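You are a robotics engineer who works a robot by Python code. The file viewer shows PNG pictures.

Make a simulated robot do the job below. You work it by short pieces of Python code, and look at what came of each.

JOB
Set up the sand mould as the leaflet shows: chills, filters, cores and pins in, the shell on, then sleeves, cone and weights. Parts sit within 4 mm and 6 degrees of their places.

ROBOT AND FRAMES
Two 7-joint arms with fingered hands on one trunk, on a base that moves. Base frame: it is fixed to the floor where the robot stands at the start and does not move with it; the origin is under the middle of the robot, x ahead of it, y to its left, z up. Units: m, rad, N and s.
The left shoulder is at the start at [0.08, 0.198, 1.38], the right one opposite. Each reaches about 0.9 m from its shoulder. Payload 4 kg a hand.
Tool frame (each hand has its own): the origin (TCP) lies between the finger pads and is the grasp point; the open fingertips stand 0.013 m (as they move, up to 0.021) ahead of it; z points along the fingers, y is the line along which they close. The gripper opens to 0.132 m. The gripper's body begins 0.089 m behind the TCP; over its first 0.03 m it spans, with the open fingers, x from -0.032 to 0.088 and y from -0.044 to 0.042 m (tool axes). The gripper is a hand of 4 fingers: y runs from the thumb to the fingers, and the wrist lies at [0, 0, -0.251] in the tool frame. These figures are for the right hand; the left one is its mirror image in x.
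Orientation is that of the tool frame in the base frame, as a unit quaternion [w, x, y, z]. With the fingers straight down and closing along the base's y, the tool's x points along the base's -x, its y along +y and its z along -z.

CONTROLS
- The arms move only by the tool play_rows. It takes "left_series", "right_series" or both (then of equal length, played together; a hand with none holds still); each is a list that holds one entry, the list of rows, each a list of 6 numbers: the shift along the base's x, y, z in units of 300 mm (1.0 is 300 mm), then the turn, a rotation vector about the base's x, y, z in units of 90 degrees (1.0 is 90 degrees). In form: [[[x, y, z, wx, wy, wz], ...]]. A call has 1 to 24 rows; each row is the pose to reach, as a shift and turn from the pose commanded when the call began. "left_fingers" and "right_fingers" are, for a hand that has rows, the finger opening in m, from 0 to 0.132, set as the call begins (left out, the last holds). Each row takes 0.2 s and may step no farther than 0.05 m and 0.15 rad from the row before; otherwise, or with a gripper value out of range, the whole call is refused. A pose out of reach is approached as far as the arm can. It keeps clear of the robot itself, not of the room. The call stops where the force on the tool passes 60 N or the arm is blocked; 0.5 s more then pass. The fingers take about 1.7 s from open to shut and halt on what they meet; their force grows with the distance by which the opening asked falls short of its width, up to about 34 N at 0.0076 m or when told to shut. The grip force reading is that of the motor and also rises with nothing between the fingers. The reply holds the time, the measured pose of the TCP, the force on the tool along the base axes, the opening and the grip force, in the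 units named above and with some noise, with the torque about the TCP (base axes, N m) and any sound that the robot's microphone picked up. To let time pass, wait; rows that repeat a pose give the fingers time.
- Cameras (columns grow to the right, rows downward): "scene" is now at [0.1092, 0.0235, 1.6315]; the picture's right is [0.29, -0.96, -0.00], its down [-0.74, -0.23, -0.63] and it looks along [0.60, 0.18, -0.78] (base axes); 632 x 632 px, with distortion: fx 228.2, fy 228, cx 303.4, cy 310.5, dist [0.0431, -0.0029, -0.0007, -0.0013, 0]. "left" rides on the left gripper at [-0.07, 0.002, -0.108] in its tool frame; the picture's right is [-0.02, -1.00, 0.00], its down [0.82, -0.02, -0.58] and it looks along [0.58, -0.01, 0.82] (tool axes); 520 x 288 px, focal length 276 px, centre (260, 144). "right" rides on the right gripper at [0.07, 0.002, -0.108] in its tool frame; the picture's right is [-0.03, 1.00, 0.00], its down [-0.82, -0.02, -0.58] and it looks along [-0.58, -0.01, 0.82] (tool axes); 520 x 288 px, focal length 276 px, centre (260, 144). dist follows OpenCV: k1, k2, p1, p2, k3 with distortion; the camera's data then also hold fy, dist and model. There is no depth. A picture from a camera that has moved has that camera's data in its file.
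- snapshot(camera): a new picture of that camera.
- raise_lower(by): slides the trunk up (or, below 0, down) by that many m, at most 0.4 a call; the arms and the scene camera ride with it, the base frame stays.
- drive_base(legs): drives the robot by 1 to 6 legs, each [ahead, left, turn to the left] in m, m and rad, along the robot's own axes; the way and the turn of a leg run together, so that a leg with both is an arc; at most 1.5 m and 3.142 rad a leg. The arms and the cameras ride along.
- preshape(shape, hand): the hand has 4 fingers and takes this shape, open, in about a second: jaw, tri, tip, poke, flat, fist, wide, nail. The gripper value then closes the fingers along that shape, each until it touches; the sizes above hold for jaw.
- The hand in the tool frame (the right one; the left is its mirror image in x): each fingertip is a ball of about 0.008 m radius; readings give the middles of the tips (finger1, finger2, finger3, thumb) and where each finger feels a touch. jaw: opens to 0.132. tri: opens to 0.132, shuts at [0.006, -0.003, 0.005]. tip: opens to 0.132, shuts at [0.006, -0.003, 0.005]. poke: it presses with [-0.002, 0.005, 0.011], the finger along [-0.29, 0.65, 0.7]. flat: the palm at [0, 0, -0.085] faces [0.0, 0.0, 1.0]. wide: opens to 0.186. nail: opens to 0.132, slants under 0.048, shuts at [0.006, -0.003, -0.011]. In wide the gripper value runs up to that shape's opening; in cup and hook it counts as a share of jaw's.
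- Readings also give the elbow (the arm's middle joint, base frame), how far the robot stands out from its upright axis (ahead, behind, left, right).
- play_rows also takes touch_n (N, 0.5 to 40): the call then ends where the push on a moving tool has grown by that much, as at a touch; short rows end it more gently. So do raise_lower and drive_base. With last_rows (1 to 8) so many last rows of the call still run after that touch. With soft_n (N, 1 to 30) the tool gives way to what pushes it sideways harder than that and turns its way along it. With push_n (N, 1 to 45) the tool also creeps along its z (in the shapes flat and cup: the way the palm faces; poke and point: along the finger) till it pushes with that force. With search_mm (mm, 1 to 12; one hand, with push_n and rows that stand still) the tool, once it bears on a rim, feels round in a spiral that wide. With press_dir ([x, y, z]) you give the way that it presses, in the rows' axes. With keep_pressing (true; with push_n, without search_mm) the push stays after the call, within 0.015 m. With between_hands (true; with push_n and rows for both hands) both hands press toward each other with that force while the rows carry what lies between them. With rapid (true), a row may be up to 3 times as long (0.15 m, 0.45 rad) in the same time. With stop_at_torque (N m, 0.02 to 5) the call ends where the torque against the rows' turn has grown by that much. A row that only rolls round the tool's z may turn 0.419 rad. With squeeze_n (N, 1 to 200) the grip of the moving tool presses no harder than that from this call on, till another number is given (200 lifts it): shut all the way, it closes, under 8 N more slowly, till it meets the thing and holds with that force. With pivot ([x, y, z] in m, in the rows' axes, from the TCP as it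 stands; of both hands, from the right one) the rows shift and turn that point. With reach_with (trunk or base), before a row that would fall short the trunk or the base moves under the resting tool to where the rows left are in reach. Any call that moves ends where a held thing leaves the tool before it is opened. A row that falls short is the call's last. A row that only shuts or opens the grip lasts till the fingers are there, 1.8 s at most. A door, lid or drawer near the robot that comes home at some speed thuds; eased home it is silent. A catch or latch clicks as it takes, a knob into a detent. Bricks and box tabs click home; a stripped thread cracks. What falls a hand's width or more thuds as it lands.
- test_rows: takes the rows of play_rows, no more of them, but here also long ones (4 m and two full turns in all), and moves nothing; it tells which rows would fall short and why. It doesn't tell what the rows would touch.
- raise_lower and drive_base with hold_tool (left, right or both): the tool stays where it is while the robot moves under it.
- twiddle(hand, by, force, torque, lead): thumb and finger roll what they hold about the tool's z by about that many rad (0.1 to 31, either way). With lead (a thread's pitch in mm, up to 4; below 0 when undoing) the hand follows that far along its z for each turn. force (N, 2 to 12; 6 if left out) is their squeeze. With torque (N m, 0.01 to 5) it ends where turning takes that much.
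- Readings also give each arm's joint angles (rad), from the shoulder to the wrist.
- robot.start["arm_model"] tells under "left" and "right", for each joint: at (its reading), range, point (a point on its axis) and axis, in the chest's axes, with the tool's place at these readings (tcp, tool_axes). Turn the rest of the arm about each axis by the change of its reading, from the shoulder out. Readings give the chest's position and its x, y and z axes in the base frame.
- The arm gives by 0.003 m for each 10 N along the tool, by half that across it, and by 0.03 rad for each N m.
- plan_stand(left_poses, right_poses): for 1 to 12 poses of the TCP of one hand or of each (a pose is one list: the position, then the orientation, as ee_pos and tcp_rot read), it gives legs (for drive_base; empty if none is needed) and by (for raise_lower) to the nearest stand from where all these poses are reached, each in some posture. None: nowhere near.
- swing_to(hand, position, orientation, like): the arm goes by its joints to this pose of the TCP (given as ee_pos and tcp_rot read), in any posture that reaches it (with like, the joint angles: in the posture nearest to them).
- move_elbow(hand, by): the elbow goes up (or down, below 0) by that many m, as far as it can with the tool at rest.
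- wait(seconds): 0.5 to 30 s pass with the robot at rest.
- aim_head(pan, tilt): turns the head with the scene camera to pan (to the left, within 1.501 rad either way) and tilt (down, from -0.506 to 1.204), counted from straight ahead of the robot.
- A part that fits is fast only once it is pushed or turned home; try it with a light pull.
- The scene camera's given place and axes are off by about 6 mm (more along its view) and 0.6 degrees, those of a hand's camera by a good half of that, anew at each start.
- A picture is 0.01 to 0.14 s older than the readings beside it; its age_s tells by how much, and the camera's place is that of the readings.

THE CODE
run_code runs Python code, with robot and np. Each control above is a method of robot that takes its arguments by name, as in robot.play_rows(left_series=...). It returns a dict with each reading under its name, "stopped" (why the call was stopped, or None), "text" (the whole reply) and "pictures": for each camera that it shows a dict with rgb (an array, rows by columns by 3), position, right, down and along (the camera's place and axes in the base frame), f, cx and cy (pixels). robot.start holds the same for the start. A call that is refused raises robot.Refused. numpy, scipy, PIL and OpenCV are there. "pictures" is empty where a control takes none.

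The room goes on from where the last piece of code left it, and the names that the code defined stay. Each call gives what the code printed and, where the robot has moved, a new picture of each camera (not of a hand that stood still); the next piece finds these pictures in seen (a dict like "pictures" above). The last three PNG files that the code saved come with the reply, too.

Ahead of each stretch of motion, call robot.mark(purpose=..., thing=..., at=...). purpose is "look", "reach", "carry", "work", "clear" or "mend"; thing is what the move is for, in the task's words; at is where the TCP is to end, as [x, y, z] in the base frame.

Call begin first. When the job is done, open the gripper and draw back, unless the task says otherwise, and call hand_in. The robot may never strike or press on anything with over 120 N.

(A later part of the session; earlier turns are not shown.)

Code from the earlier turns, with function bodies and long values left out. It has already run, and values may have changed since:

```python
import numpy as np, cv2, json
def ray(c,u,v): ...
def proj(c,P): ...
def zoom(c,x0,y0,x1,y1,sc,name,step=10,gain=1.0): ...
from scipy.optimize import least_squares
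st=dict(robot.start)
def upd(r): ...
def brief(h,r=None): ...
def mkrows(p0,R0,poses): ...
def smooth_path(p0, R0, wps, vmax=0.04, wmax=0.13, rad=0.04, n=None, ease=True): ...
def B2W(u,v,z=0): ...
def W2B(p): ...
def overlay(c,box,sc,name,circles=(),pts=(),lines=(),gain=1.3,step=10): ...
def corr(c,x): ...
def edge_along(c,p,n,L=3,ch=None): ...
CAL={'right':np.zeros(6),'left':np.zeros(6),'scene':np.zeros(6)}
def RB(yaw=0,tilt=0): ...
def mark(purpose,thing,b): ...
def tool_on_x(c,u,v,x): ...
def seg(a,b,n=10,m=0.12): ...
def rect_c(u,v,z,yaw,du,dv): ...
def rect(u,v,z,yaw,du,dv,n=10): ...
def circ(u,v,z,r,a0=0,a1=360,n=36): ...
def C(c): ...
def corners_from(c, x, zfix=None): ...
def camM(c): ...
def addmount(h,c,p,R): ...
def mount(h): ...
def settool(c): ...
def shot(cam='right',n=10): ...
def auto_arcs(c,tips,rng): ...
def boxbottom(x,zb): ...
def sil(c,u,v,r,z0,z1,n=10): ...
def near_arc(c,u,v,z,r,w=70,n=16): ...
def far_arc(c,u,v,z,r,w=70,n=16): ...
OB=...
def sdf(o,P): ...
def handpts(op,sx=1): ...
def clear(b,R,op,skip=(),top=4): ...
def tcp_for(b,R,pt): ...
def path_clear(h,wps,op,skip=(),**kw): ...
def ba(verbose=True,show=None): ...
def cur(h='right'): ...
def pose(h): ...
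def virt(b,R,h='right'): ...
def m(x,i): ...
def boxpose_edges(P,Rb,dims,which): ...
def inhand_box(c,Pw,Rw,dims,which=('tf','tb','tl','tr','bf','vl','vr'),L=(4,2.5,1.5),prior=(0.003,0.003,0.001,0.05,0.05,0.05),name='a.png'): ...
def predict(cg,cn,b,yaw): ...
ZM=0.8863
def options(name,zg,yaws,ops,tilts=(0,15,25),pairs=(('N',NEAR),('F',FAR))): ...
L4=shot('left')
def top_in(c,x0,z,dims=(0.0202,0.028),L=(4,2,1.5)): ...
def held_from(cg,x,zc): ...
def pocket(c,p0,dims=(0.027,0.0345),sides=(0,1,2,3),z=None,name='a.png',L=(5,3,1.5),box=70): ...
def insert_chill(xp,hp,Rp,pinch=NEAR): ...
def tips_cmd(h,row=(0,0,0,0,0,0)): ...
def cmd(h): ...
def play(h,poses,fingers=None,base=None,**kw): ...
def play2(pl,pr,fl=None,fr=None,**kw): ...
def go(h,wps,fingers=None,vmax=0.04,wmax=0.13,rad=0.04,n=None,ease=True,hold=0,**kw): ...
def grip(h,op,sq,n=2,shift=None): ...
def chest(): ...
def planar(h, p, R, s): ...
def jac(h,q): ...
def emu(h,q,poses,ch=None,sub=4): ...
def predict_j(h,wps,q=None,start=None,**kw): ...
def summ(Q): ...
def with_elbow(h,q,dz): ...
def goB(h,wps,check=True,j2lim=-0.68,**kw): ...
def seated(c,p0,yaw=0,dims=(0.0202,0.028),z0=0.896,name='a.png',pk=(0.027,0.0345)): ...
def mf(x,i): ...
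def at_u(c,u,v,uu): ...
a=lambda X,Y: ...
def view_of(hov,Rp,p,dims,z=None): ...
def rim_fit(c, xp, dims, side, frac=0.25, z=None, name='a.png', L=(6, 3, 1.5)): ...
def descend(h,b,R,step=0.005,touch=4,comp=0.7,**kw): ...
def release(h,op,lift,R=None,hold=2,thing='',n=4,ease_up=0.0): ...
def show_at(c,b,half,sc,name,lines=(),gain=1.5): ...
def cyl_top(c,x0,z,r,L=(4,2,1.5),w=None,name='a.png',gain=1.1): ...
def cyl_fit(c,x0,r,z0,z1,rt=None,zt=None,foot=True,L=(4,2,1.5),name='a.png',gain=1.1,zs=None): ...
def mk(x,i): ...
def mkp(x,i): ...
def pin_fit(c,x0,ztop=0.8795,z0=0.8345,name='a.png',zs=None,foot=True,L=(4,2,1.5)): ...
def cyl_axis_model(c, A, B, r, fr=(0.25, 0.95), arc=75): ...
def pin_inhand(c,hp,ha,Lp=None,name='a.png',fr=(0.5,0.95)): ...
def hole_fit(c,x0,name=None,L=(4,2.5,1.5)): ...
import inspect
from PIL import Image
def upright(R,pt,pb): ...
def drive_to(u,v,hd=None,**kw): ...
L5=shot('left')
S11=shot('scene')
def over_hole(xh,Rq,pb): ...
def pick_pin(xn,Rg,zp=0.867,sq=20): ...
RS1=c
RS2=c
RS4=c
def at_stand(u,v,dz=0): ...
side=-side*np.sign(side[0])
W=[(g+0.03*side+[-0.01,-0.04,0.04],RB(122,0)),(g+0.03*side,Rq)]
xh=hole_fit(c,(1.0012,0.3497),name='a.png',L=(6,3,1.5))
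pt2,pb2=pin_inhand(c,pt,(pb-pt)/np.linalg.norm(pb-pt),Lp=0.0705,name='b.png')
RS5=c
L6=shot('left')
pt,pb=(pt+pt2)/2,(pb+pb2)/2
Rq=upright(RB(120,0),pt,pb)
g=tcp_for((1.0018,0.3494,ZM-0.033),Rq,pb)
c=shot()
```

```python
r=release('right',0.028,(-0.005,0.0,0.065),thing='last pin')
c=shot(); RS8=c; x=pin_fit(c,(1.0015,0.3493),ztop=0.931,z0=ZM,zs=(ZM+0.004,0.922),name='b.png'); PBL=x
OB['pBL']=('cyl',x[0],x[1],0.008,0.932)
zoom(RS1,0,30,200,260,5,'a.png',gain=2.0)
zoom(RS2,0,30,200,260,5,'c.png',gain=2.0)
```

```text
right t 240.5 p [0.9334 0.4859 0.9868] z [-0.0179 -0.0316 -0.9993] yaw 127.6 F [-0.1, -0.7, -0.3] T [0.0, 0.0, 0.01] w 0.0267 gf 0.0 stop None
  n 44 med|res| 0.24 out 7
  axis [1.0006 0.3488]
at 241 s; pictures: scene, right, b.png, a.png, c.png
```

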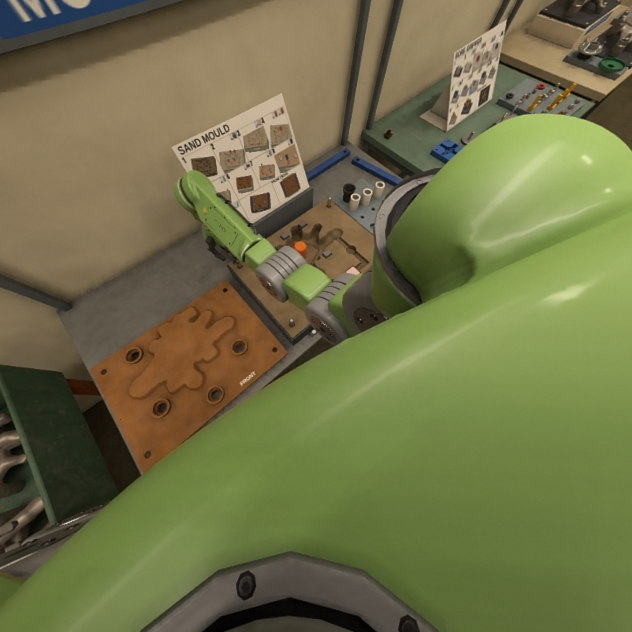

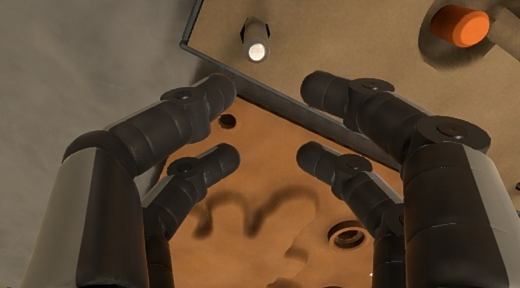

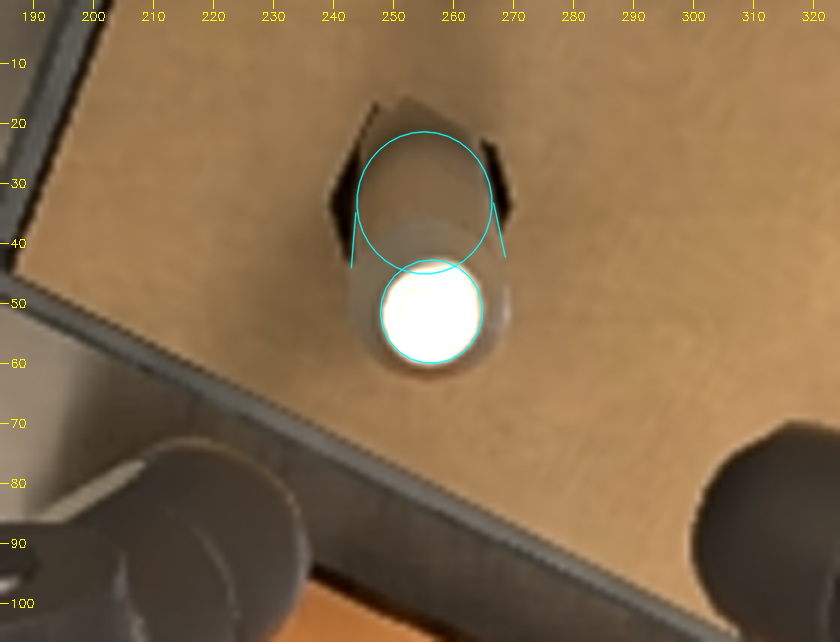

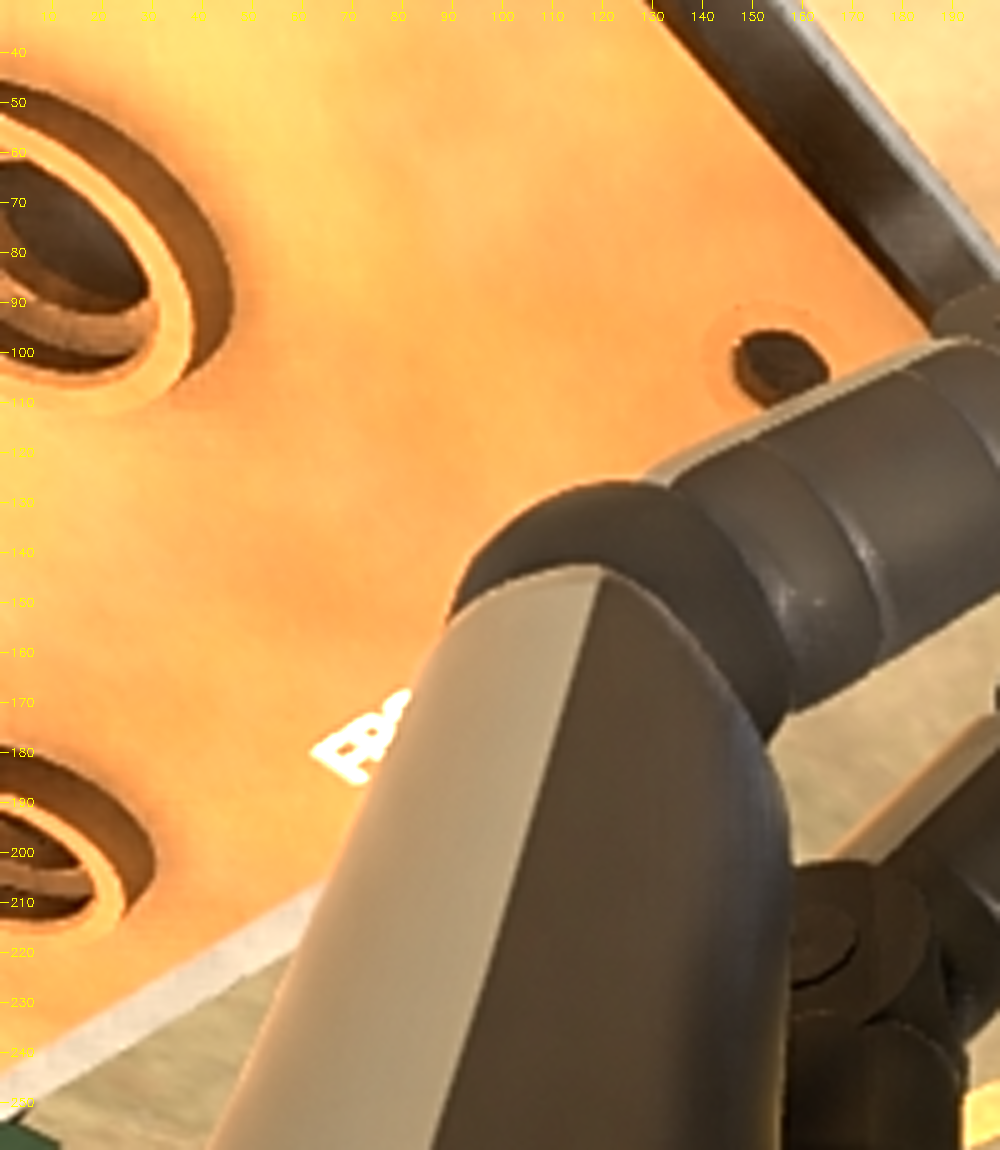

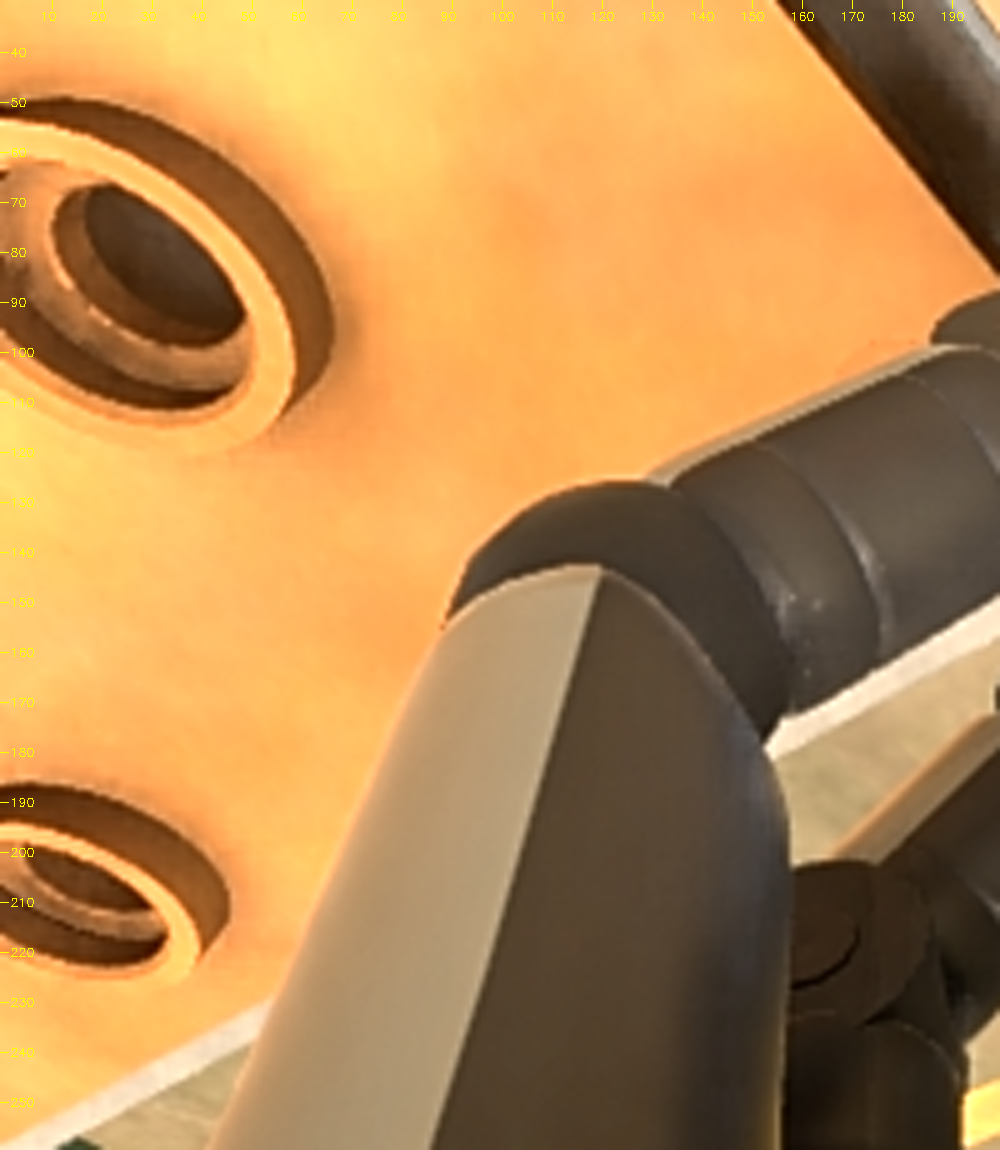

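```python
S13=shot('scene')
def shP(sp,x,y,dz=0):  # shell frame -> bench
    cu,cv,ya,zp=sp[:4]; return np.array([cu+x*np.cos(ya)-y*np.sin(ya),cv+x*np.sin(ya)+y*np.cos(ya),zp+dz])
HOLES={'FR':(-0.16,-0.24),'BR':(0.16,-0.24),'BL':(0.16,0.24),'FL':(-0.16,0.24)}
GEO=dict(R=(-0.067,-0.15),LF=(-0.067,0.15),LR=(0.147,0.144),F=(-0.147,0.0),ro=0.028,ri=0.022,h=0.012,rh=0.009,a=0.2,b=0.27)
def shell_curves(sp,G,d,what='hce'):
    out=[]
    if 'h' in what:
        for k,(x,y) in HOLES.items(): out.append(circ(*shP(sp,x,y),G['rh'],0,345,24))
    if 'c' in what:
        for k in ('R','LF','LR','F'):
            p=shP(sp,*G[k],G['h']); out+= [circ(*p,G['ri'],0,350,36),near_arc(d,*p,G['ro'],75,20),near_arc(d,p[0],p[1],sp[3],G['ro'],60,16)]
    if 'e' in what:
        K=[B2W(*shP(sp,x*G['a'],y*G['b'])) for x,y in ((-1,-1),(1,-1),(1,1),(-1,1))]
        out+=[seg(K[i],K[(i+1)%4],24,0.03) for i in range(4)]
    return out
sp=np.array([0.812,0.688,0.006,0.841])
def sheet(views,sp,G,name,sc=2,gain=1.5,cal=None):
    ims=[]
    for c in views:
        d=C(c) if cal is None else cal(c); H,W=c['f32'].shape[:2]
        box=(0,0,W,H) if c['cam']!='scene' else None
        if box is None:
            uv=proj(d,B2W(*shP(sp,0,0)))[0]; box=(max(0,uv[0]-130),uv[1]-110,max(0,uv[0]-130)+260,uv[1]+110)
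        L=[cv for cv in shell_curves(sp,G,d) if (((cv-d['position'])@np.array(d['along']))>0.03).all()]
        z=overlay(d,box,sc*(2 if c['cam']=='scene' else 1),'tmp.png',lines=L,gain=gain,step=0); ims.append(z)
    w=max(i.shape[1] for i in ims); Image.fromarray(np.vstack([np.pad(i,((0,4),(0,w-i.shape[1]),(0,0))) for i in ims])).save(name)
sheet([RS1,RS8],sp,GEO,'a.png'); sheet([L5,L4],sp,GEO,'b.png'); sheet([S13],sp,GEO,'c.png')
```

```text
at 241 s; pictures: b.png, tmp.png, c.png
```

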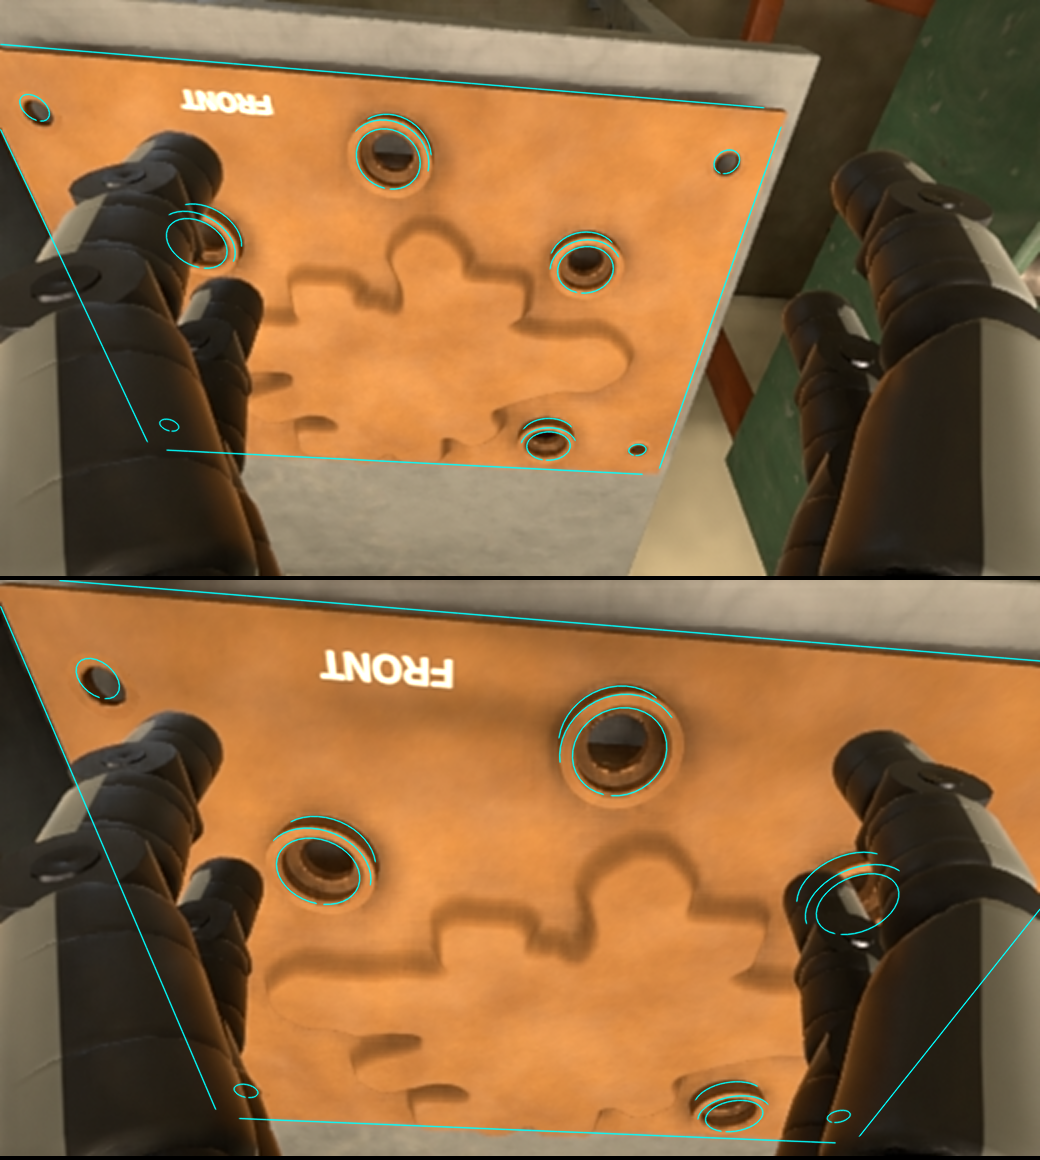

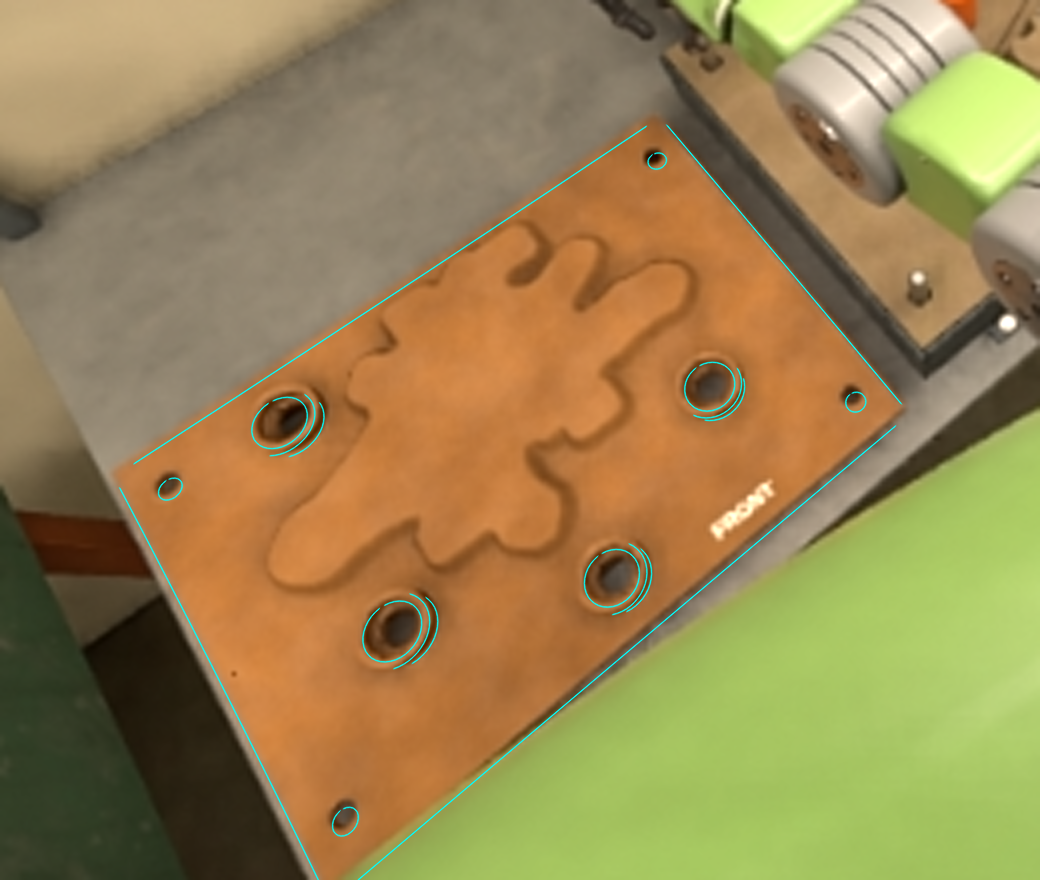

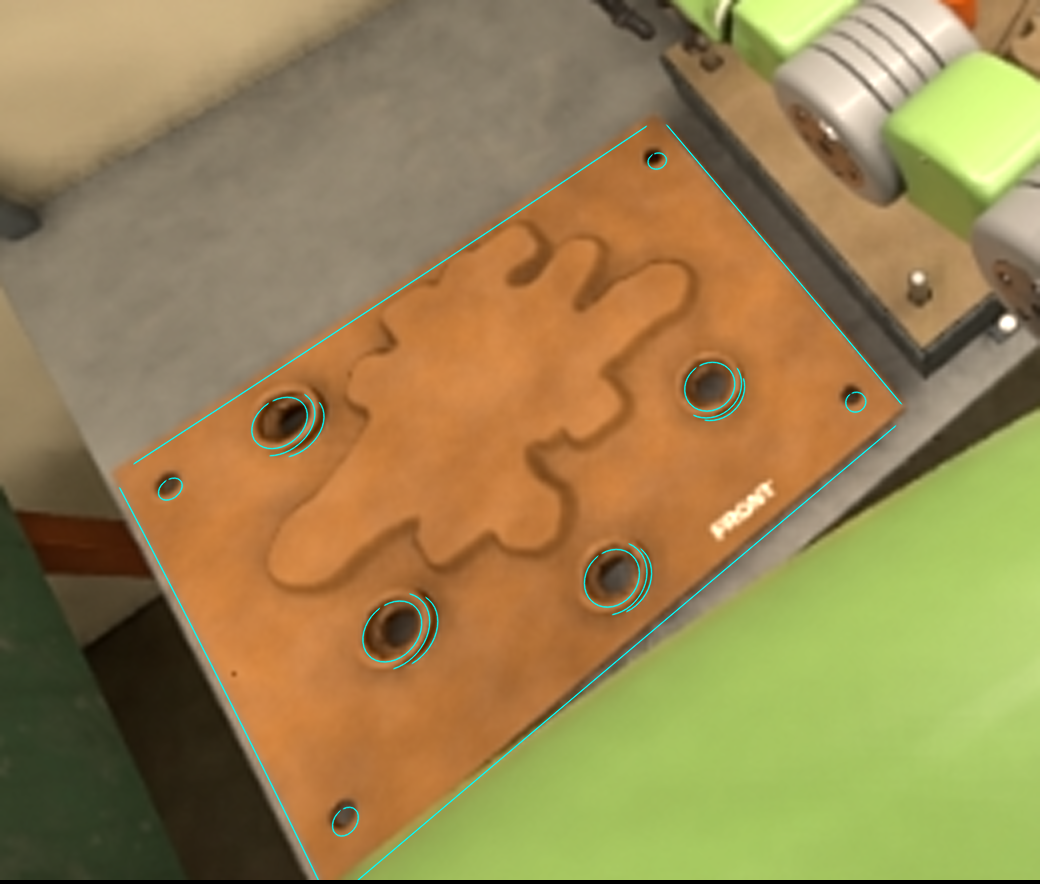

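```python
def fmask(c):
    if 'mask' in c: return c['mask']
    f=cv2.GaussianBlur(c['f32'].astype(np.float32),(0,0),1.0); R_,G_,B_=f[...,0],f[...,1],f[...,2]
    if c['cam']=='scene': m=(G_>R_*1.05)&(G_>60); m=cv2.dilate(m.astype(np.uint8),np.ones((7,7)))
    else:
        mx=f.max(2); sat=(mx-f.min(2))/(mx+1e-3); m=((mx<75)&(sat<0.5))|((sat<0.25)&(mx<150))
        m=cv2.morphologyEx(m.astype(np.uint8),cv2.MORPH_OPEN,np.ones((5,5)))
        dk=cv2.morphologyEx(((mx<62)&(sat<0.55)).astype(np.uint8),cv2.MORPH_OPEN,np.ones((3,3)))
        n,lab=cv2.connectedComponents(dk); keep=np.unique(lab[-3:,:]); keep=keep[keep>0]
        m=np.isin(lab,keep).astype(np.uint8); m=cv2.dilate(cv2.morphologyEx(m,cv2.MORPH_CLOSE,np.ones((15,15))),np.ones((13,13)))
    c['mask']=m>0; return c['mask']
GK=['R','LF','LR','F']; GS=['ro','ri','h','rh','a','b']
def gpack(G): return np.r_[np.ravel([G[k] for k in GK]),[G[k] for k in GS]]
def gun(x): 
    G={k:tuple(x[2*i:2*i+2]) for i,k in enumerate(GK)}; G.update({k:x[8+i] for i,k in enumerate(GS)}); return G
def collect(c,d,curves,Lk,minG=2.0):
    m=fmask(c); H,W=m.shape; E=[]
    for j,cv in enumerate(curves):
        fr=((cv-d['position'])@np.array(d['along']))>0.03
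        if fr.sum()<3: continue
        uv=proj(d,cv); t=np.gradient(uv,axis=0); t/=np.linalg.norm(t,axis=1)[:,None]+1e-12
        for k in range(len(uv)):
            if not(fr[max(k-1,0):k+2].all() and 3<uv[k,0]<W-4 and 3<uv[k,1]<H-4) or m[int(uv[k,1]),int(uv[k,0])]: continue
            n=np.array([-t[k,1],t[k,0]]); p,g=edge_along(c,uv[k],n,Lk)
            if g*5>minG: E.append((j,k,p,n))
    return E
def shell_ba(views,sp,G,Ls=(4,2.5,1.5),freecal=('left',),vs=(0.0006,0.0015)):
    nv=len(views); x=np.r_[sp,gpack(G),np.ravel([CAL[k] for k in freecal]),np.zeros(6*nv)]; n0=18; n1=n0+6*len(freecal); x0=x.copy()
    def cams(x):
        cal=dict(CAL); cal.update({k:x[n0+6*i:n0+6*i+6] for i,k in enumerate(freecal)})
        return [corr(c,cal[c['cam']]+x[n1+6*i:n1+6*i+6]) for i,c in enumerate(views)]
    for Lk in Ls:
        D=cams(x); E=[]
        for c,d in zip(views,D):
            cs=shell_curves(x[:4],gun(x[4:18]),d,'hc' if c['cam']=='scene' else 'hce'); off=np.cumsum([0]+[len(a) for a in cs]); e=collect(c,d,cs,Lk*(0.6 if c['cam']=='scene' else 1))
            E.append((np.array([off[j]+k for j,k,p,n in e],int),np.array([a[2] for a in e]).reshape(-1,2),np.array([a[3] for a in e]).reshape(-1,2)))
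        def f(x,det=False):
            r=[]
            for c,d,(ix,p,n) in zip(views,cams(x),E):
                P=np.vstack(shell_curves(x[:4],gun(x[4:18]),d,'hc' if c['cam']=='scene' else 'hce'))[ix]; r.append(((proj(d,P)-p)*n).sum(1)/0.5 if len(ix) else np.zeros(0))
            if det: return r
            pr=[x[n0:n1]/np.tile([0.003]*3+[0.005]*3,len(freecal)),np.concatenate([x[n1+6*i:n1+6*i+6]/(np.array([vs[0]]*3+[vs[1]]*3)*(3 if c['cam']=='scene' else 1)) for i,c in enumerate(views)])]
            rr=np.concatenate(r); rr=np.sign(rr)*np.sqrt(np.log1p(rr**2))
            return np.concatenate([rr*0.6]+pr)
        s=least_squares(f,x,x_scale=0.001,max_nfev=12); x=s.x
    for i,(c,r) in enumerate(zip(views,f(x,True))): print(c['cam'],len(r),'med %.2f'%(np.median(np.abs(r))*0.5 if len(r) else 0),np.round(x[n1+6*i:n1+6*i+6]*1000,1))
    sd=np.sqrt(np.diag(np.linalg.inv(s.jac.T@s.jac)))
    print('sp',x[:4],np.round(sd[:4]*1000,1)); print({k:np.round(v,4) for k,v in gun(x[4:18]).items()}); print('cal',np.round(x[n0:n1]*1000,1),np.round(sd[n0:n1]*1000,1))
    return x[:4],gun(x[4:18]),x[n0:n1]
GEO['R']=(-0.070,-0.15);GEO['LF']=(-0.070,0.15);GEO['F']=(-0.149,0);GEO['LR']=(0.145,0.144); sp=np.array([0.814,0.688,0.006,0.841])
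import time; t0=time.time()
VS=[RS1,RS2,RS4,RS5,RS8,L4,L5,L6,S11,S13]
sp1,G1,calL=shell_ba(VS,sp,GEO); print(time.time()-t0)
```

```text
right 110 med 0.28 [-0.1  0.4  0.2  0.1  0.4 -0.1]
right 120 med 0.29 [-0.   0.1  0.2  0.1  0.1  0.1]
right 148 med 0.31 [ 0.4 -0.4 -0.3  0.7  0.2  0. ]
right 51 med 0.22 [ 0.  -0.1 -0.1 -0.2  0.2 -0. ]
right 70 med 0.21 [-0.3  0.2 -0.2 -1.  -0.3  0.1]
left 366 med 0.23 [ 0.2  0.3 -0.3 -0.3 -0.2 -0.8]
left 401 med 0.16 [-0.3 -0.1  0.3 -0.4 -0.   0.6]
left 81 med 0.11 [ 0.  -0.1  0.1  0.5  0.2  0.2]
scene 360 med 0.13 [-0.4  1.   0.3 -0.4  1.1  0.8]
scene 384 med 0.17 [ 0.4  0.8  0.4 -0.2  0.2  1. ]
sp [0.8179 0.6882 0.0086 0.8389] [0.4 0.4 1.1 0.5]
{'R': array([-0.0703, -0.1501]), 'LF': array([-0.07  ,  0.1496]), 'LR': array([0.1449, 0.1396]), 'F': array([-0.1504, -0.    ]), 'ro': np.float64(0.0281), 'ri': np.float64(0.0214), 'h': np.float64(0.0109), 'rh': np.float64(0.0091), 'a': np.float64(0.2), 'b': np.float64(0.2699)}
cal [-1.8  0.2  2.6 -2.6  0.1  0.7] [0.8 0.7 0.6 1.3 1.5 1.3]
402.3475580215454
at 241 s; pictures: none, as the robot has not moved
```

```python
CAL['left']=calL; sp=sp1.copy()
GEO=dict(R=(-0.07,-0.15),LF=(-0.07,0.15),LR=(0.145,0.14),F=(-0.15,0.0),ro=0.028,ri=0.0215,h=0.011,rh=0.009,a=0.2,b=0.27)
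cR=shP(sp,*GEO['R']); cL=shP(sp,*GEO['LR']); print(cR,cL)
def plan2(WL,WR,n=None,**kw):
    P={}
    for h,W in (('left',WL),('right',WR)):
        P[h]=(cmd(h),[(B2W(*w[0]),w[1]) for w in W])
    if n is None: n=max(len(smooth_path(*P[h][0],P[h][1],**kw)) for h in P)
    ps={h:smooth_path(*P[h][0],P[h][1],n=n,**kw) for h in P}
    for h in P: print(' ',h,n,summ(emu(h,st[h+'_joint angles'],ps[h])))
    ix=np.linspace(0,n-1,min(n,24)).astype(int)
    t=robot.test_rows(**{h+'_series':[mkrows(*P[h][0],[ps[h][i] for i in ix])] for h in P})['text']; print('  ',t.split('\n')[0][:300])
    return ps
RL=RB(250,0); RR=RB(232,0)
WL=[((cL[0]-0.05,cL[1]+0.04,1.02),RB(240,0)),((cL[0],cL[1],0.982),RL)]
WR=[((0.87,0.45,1.01),RB(176,0)),((cR[0],cR[1],0.982),RR)]
ps=plan2(WL,WR,vmax=0.035,wmax=0.13,rad=0.05)
```

```text
[0.7492 0.5376 0.8389] [0.9617 0.8294 0.8389]
  left 17 j2min -0.45 j3 1.04..1.59 j4min 0.40 |j5|max 1.26 |j6|max 2.83 j7 -1.32..0.11 end [ 0.22  0.21  1.04  0.4   0.67 -2.02  0.11]
  right 17 j2min -0.51 j3 0.59..1.23 j4min 0.80 |j5|max 2.30 |j6|max 2.46 j7 -2.73..-1.32 end [-0.64 -0.51  1.23  1.13  2.26  2.36 -2.73]
   every row is in reach
at 241 s; pictures: scene
```

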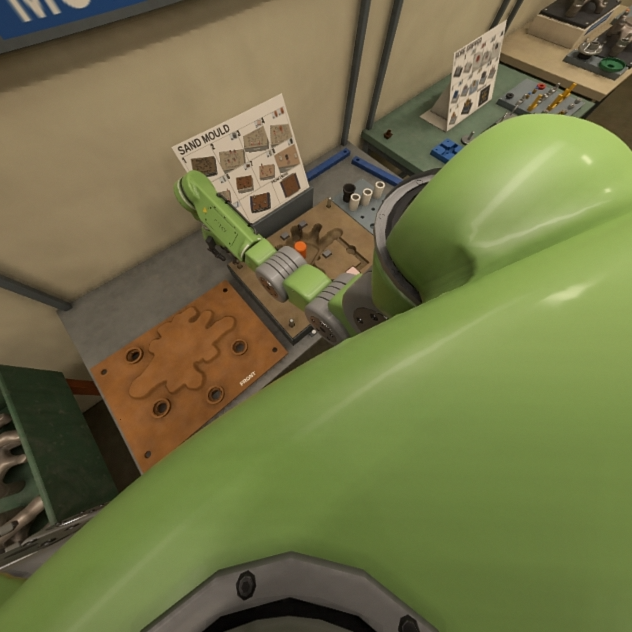

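```python
mark('reach','shell',(cR[0],cR[1],0.852))
r=upd(robot.preshape(shape='jaw',hand='right'))
RL=RB(248,0); RR=RB(222,0)
WL=[((cL[0]-0.05,cL[1]+0.04,1.02),RB(240,0)),((cL[0],cL[1],0.982),RL)]
WR=[((0.87,0.45,1.01),RB(172,0)),((cR[0],cR[1],0.982),RR)]
ps=plan2(WL,WR,vmax=0.035,wmax=0.13,rad=0.05)
r=play2(ps['left'],ps['right'],0.066,0.066); brief('left'); brief('right'); print(r['stopped'])
L7=shot('left'); RS9=shot('right'); S14=shot('scene')
print(W2B(L7['tp']),W2B(RS9['tp']),st['left_joint angles'],st['right_joint angles'],st['trunk travel left (down, up)'])
def sheet(views,sp,G,name,sc=2,gain=1.5,cal=None):
    ims=[]
    for c in views:
        d=C(c) if cal is None else cal(c); H,W=c['f32'].shape[:2]
        box=(0,0,W,H) if c['cam']!='scene' else None
        if box is None:
            uv=proj(d,B2W(*shP(sp,0,0)))[0]; box=(max(0,uv[0]-130),uv[1]-110,max(0,uv[0]-130)+260,uv[1]+110)
        L=[cv[((cv-d['position'])@np.array(d['along']))>0.03] for cv in shell_curves(sp,G,d)]; L=[a for a in L if len(a)>2]
        z=overlay(d,box,sc*(2 if c['cam']=='scene' else 1),'tmp.bmp',lines=L,gain=gain,step=0); ims.append(z)
    w=max(i.shape[1] for i in ims); Image.fromarray(np.vstack([np.pad(i,((0,4),(0,w-i.shape[1]),(0,0))) for i in ims])).save(name)
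sheet([L7,RS9],sp,GEO,'a.png')
```

```text
left 16 j2min -0.45 j3 1.03..1.59 j4min 0.41 |j5|max 1.26 |j6|max 2.83 j7 -1.31..0.07 end [ 0.22  0.21  1.03  0.41  0.67 -2.02  0.07]
  right 16 j2min -0.49 j3 0.59..1.20 j4min 0.80 |j5|max 2.30 |j6|max 2.46 j7 -2.56..-1.32 end [-0.64 -0.49  1.2   1.16  2.25  2.37 -2.56]
   every row is in reach
left t 245.2 p [0.8508 0.9462 0.9834] z [ 0.0001  0.0001 -0.9999] yaw -105.0 F [-0.4, 0.7, -0.1] T [0.03, 0.01, -0.01] w 0.0653 gf 0.2 stop None
right t 245.2 p [0.6754 0.6263 0.9824] z [-0.0021 -0.0027 -1.    ] yaw -130.8 F [0.5, 0.0, 0.2] T [-0.01, 0.0, -0.02] w 0.0659 gf 0.1 stop None
None
[0.9629 0.8317 0.9834] [0.7487 0.5365 0.9824] [0.223, 0.195, 1.037, 0.426, 0.681, -2.039, 0.079] [-0.642, -0.499, 1.215, 1.148, 2.244, 2.379, -2.564] [-0.84, 0.0]
at 245 s; pictures: scene, right, left, a.png
```

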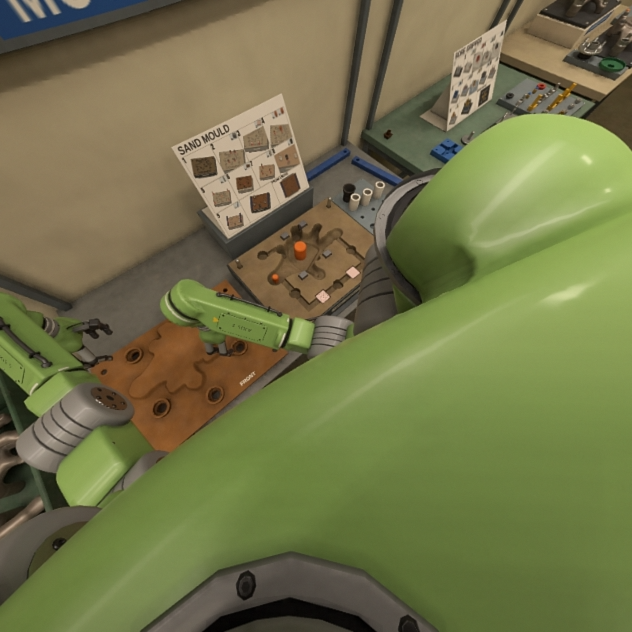

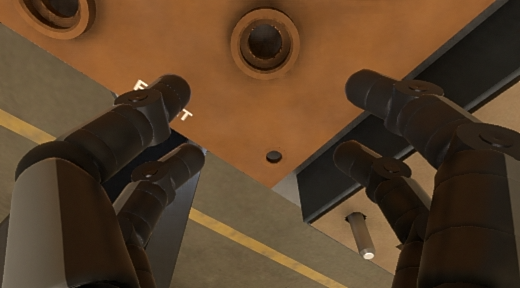

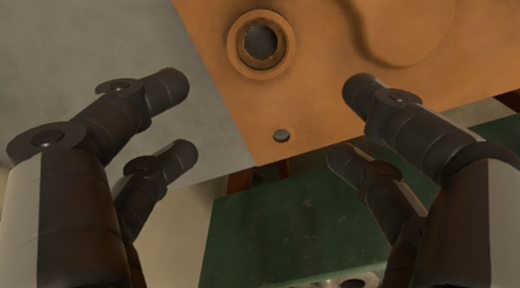

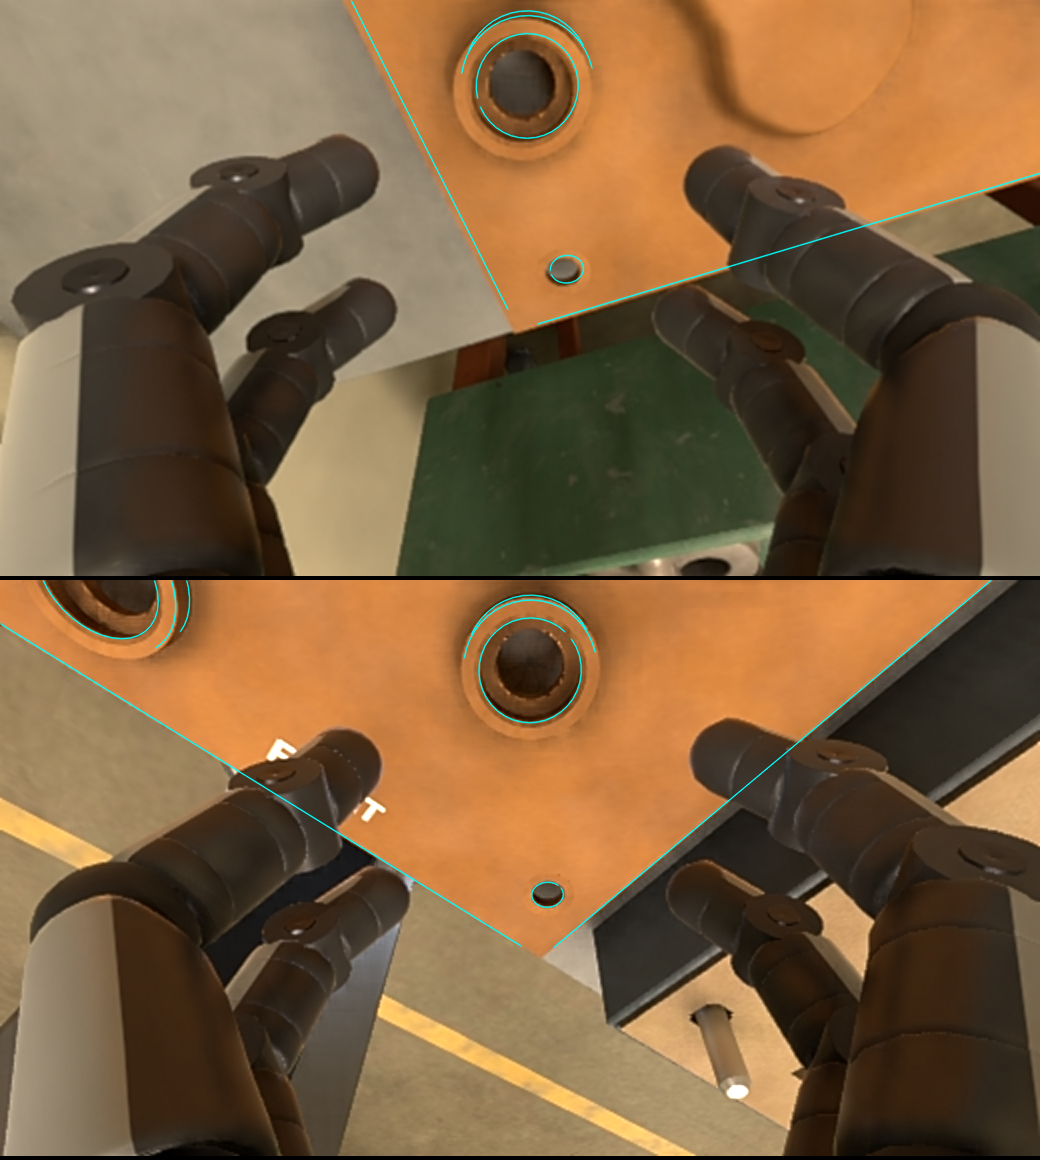

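```python
r=upd(robot.raise_lower(by=-0.102)); brief('left'); brief('right'); print(r['stopped'],st['trunk travel left (down, up)'])
L8=shot('left'); RS10=shot('right')
print(W2B(L8['tp']),W2B(RS10['tp']),W2B(cmd('left')[0]),W2B(cmd('right')[0]))
sheet([L8,RS10],sp,GEO,'a.png')
```

```text
left t 246.9 p [0.8491 0.9448 0.8808] z [-0.0014 -0.0017 -1.    ] yaw -105.1 F [-0.8, -0.3, 0.4] T [0.03, 0.0, -0.03] w 0.0653 gf 0.1 stop None
right t 246.9 p [0.6762 0.6267 0.8796] z [-0.0026 -0.0024 -1.    ] yaw -130.8 F [0.1, -0.2, -0.4] T [-0.02, 0.0, -0.01] w 0.0659 gf 0.2 stop None
None [-0.738, 0.102]
[0.9611 0.8306 0.8808] [0.7496 0.5368 0.8796] [0.9609 0.8295 0.88  ] [0.7491 0.5376 0.88  ]
at 247 s; pictures: scene, right, left, a.png
```

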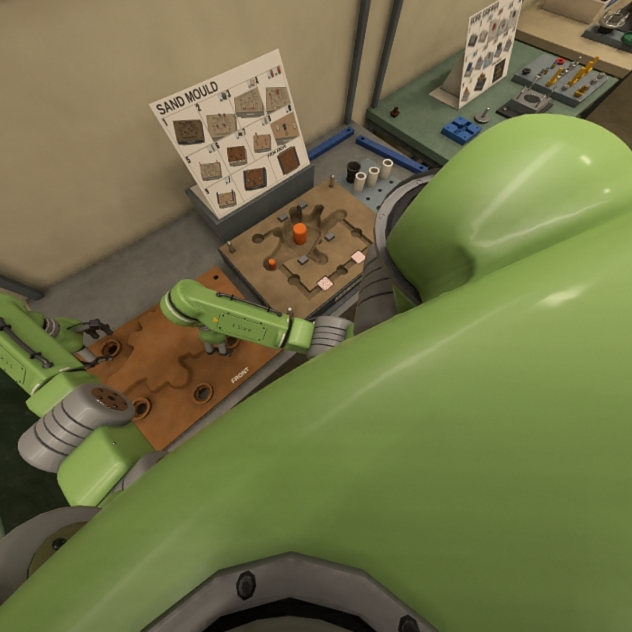

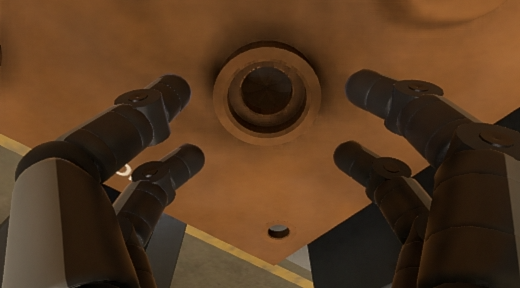

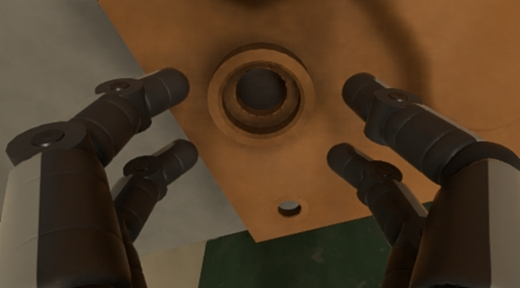

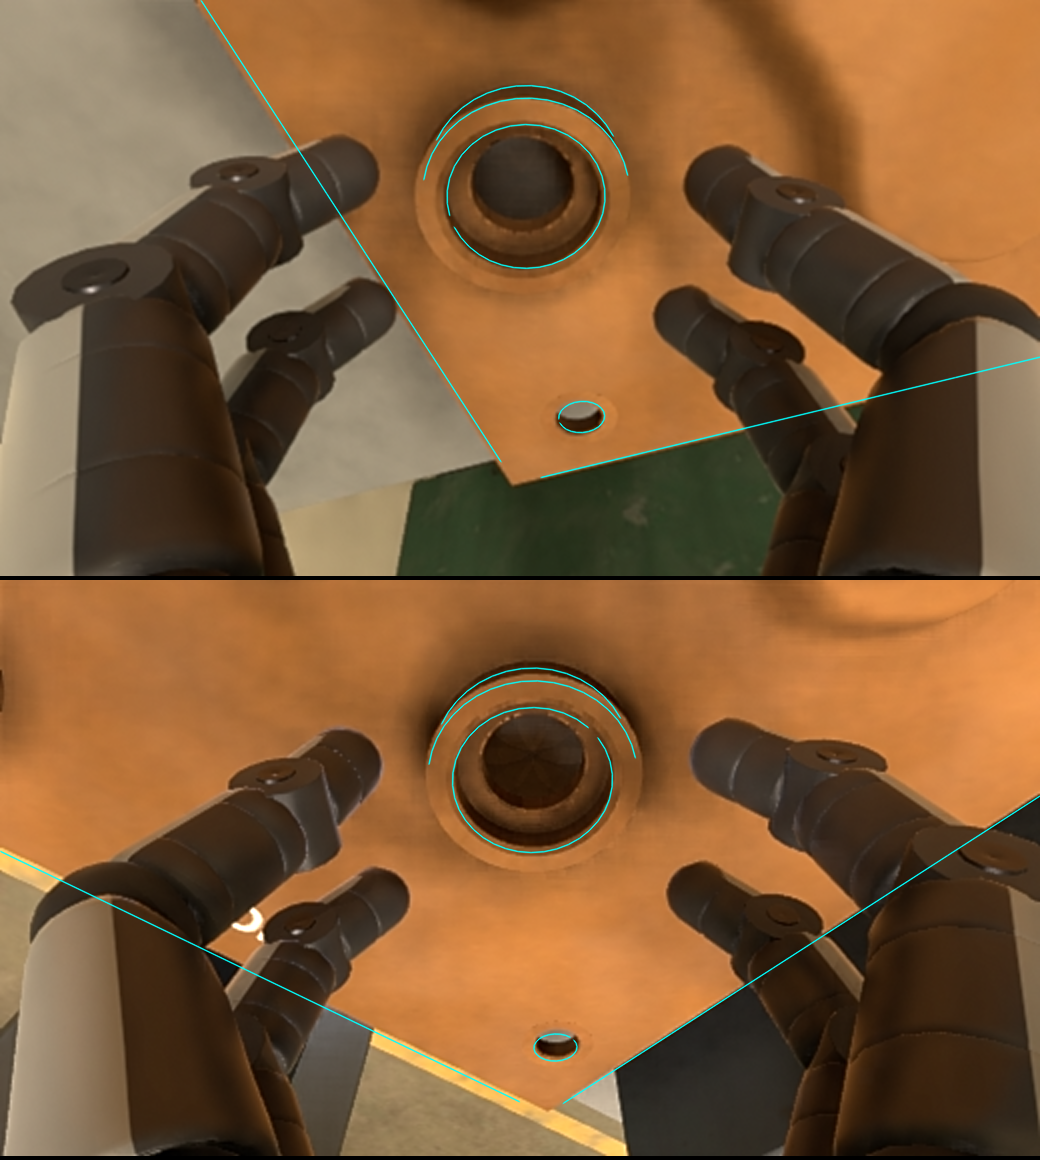

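```python
def tip_pts(c,tips,Lk=3):
    d=C(c); out=[]
    for t in tips:
        P=c['tp']+c['tR']@np.array(t); cen=proj(d,P)[0]; v=P-d['position']; D=np.linalg.norm(v); v/=D
        e1=np.cross(v,np.array(d['down'])); e1/=np.linalg.norm(e1); e2=np.cross(v,e1)
        pts=[]
        for a in np.radians(np.arange(0,360,9)):
            q=P+0.0082*(np.cos(a)*e1+np.sin(a)*e2); uv=proj(d,q)[0]; n=(uv-cen)/np.linalg.norm(uv-cen)
            s=1 if cen[0]<265 else -1; ang=np.degrees(np.arctan2(n[1],n[0]*s))
            if -100<ang<25:
                p,g=edge_along(c,uv,n,Lk)
                if g*5>3: pts.append(p)
        out.append(np.array(pts))
    return out
def tip_res(d,c,tips,arcs,r=0.0082):
    o=[]
    for t,A in zip(tips,arcs):
        P=c['tp']+c['tR']@np.array(t)-d['position']; D=np.linalg.norm(P)
        if len(A): 
            rr=np.stack([(A[:,0]-d['cx'])/d['f'],(A[:,1]-d['cy'])/d['f'],np.ones(len(A))],1)@np.stack([d['right'],d['down'],d['along']]); rr/=np.linalg.norm(rr,axis=1)[:,None]
            o.append((np.arccos(rr@P/D)-np.arcsin(r/D))*276)
    return np.concatenate(o)
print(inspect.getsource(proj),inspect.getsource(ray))
tl=np.mean([np.array(upd(robot.snapshot(camera='left')).get('left_fingertips',st['left_fingertips'])) for _ in range(1)],0); print(tl, st['right_fingertips'])
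w=0.0653/2+0.008; TL8=[(-0.018,w,0.005),(0.018,w,0.005),(0.018,-w,0.005),(-0.018,-w,0.005)]
w=0.074; TL5=[(-0.018,w,0.005),(0.018,w,0.005),(0.018,-w,0.005),(-0.018,-w,0.005)]
w=0.0659/2+0.008; TR10=[(0.018,w,0.005),(-0.018,w,0.005),(-0.018,-w,0.005),(0.018,-w,0.005)]
for c,T in ((L8,TL8),(L5,TL5),(RS10,TR10)):
    A=tip_pts(c,T,4); r=tip_res(C(c),c,T,A); k=np.cumsum([0]+[len(a) for a in A]); print(c['cam'],[np.round(r[k[i]:k[i+1]],1).tolist() for i in range(4)])
```

```text
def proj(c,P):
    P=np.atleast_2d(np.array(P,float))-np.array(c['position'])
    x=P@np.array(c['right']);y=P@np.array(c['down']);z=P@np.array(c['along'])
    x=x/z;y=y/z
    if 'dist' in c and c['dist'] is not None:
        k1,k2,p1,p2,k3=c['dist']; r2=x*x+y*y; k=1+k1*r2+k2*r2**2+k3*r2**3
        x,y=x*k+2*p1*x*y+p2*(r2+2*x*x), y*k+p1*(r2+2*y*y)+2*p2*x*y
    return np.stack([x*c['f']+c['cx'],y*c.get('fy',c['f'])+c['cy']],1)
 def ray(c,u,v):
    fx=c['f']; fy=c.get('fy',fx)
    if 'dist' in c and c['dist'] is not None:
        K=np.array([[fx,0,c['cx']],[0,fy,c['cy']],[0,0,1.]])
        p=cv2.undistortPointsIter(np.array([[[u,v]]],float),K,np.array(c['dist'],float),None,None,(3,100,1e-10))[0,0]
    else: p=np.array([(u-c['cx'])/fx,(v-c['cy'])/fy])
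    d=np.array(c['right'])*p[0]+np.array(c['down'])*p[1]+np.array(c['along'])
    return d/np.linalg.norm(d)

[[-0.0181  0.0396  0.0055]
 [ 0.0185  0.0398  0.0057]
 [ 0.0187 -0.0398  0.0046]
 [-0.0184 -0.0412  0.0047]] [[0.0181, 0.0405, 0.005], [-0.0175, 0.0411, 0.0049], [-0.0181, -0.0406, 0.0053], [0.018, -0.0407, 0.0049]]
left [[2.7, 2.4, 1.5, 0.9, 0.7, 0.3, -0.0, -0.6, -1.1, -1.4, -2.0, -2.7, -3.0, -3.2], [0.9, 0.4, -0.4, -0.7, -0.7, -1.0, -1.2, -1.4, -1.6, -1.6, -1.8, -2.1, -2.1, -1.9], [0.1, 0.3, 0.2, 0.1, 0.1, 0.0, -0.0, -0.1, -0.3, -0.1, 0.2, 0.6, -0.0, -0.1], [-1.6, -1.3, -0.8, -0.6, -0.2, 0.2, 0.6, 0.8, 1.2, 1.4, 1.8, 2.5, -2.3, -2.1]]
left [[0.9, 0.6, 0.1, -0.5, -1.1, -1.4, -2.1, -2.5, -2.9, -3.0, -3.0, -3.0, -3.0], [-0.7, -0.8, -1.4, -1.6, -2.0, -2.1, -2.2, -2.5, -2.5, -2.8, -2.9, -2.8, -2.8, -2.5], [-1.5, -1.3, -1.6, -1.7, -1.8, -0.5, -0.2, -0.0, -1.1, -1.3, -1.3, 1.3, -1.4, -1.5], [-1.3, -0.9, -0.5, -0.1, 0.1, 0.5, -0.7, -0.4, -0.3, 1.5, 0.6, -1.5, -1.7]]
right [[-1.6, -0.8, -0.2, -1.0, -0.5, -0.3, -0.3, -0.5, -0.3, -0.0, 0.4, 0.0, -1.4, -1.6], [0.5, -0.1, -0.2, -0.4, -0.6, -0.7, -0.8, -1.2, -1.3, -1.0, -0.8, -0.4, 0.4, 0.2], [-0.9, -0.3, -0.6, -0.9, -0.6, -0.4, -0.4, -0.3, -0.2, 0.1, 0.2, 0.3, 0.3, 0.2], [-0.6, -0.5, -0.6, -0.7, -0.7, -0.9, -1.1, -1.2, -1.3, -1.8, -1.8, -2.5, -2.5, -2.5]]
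at 247 s; pictures: none, as the robot has not moved
```

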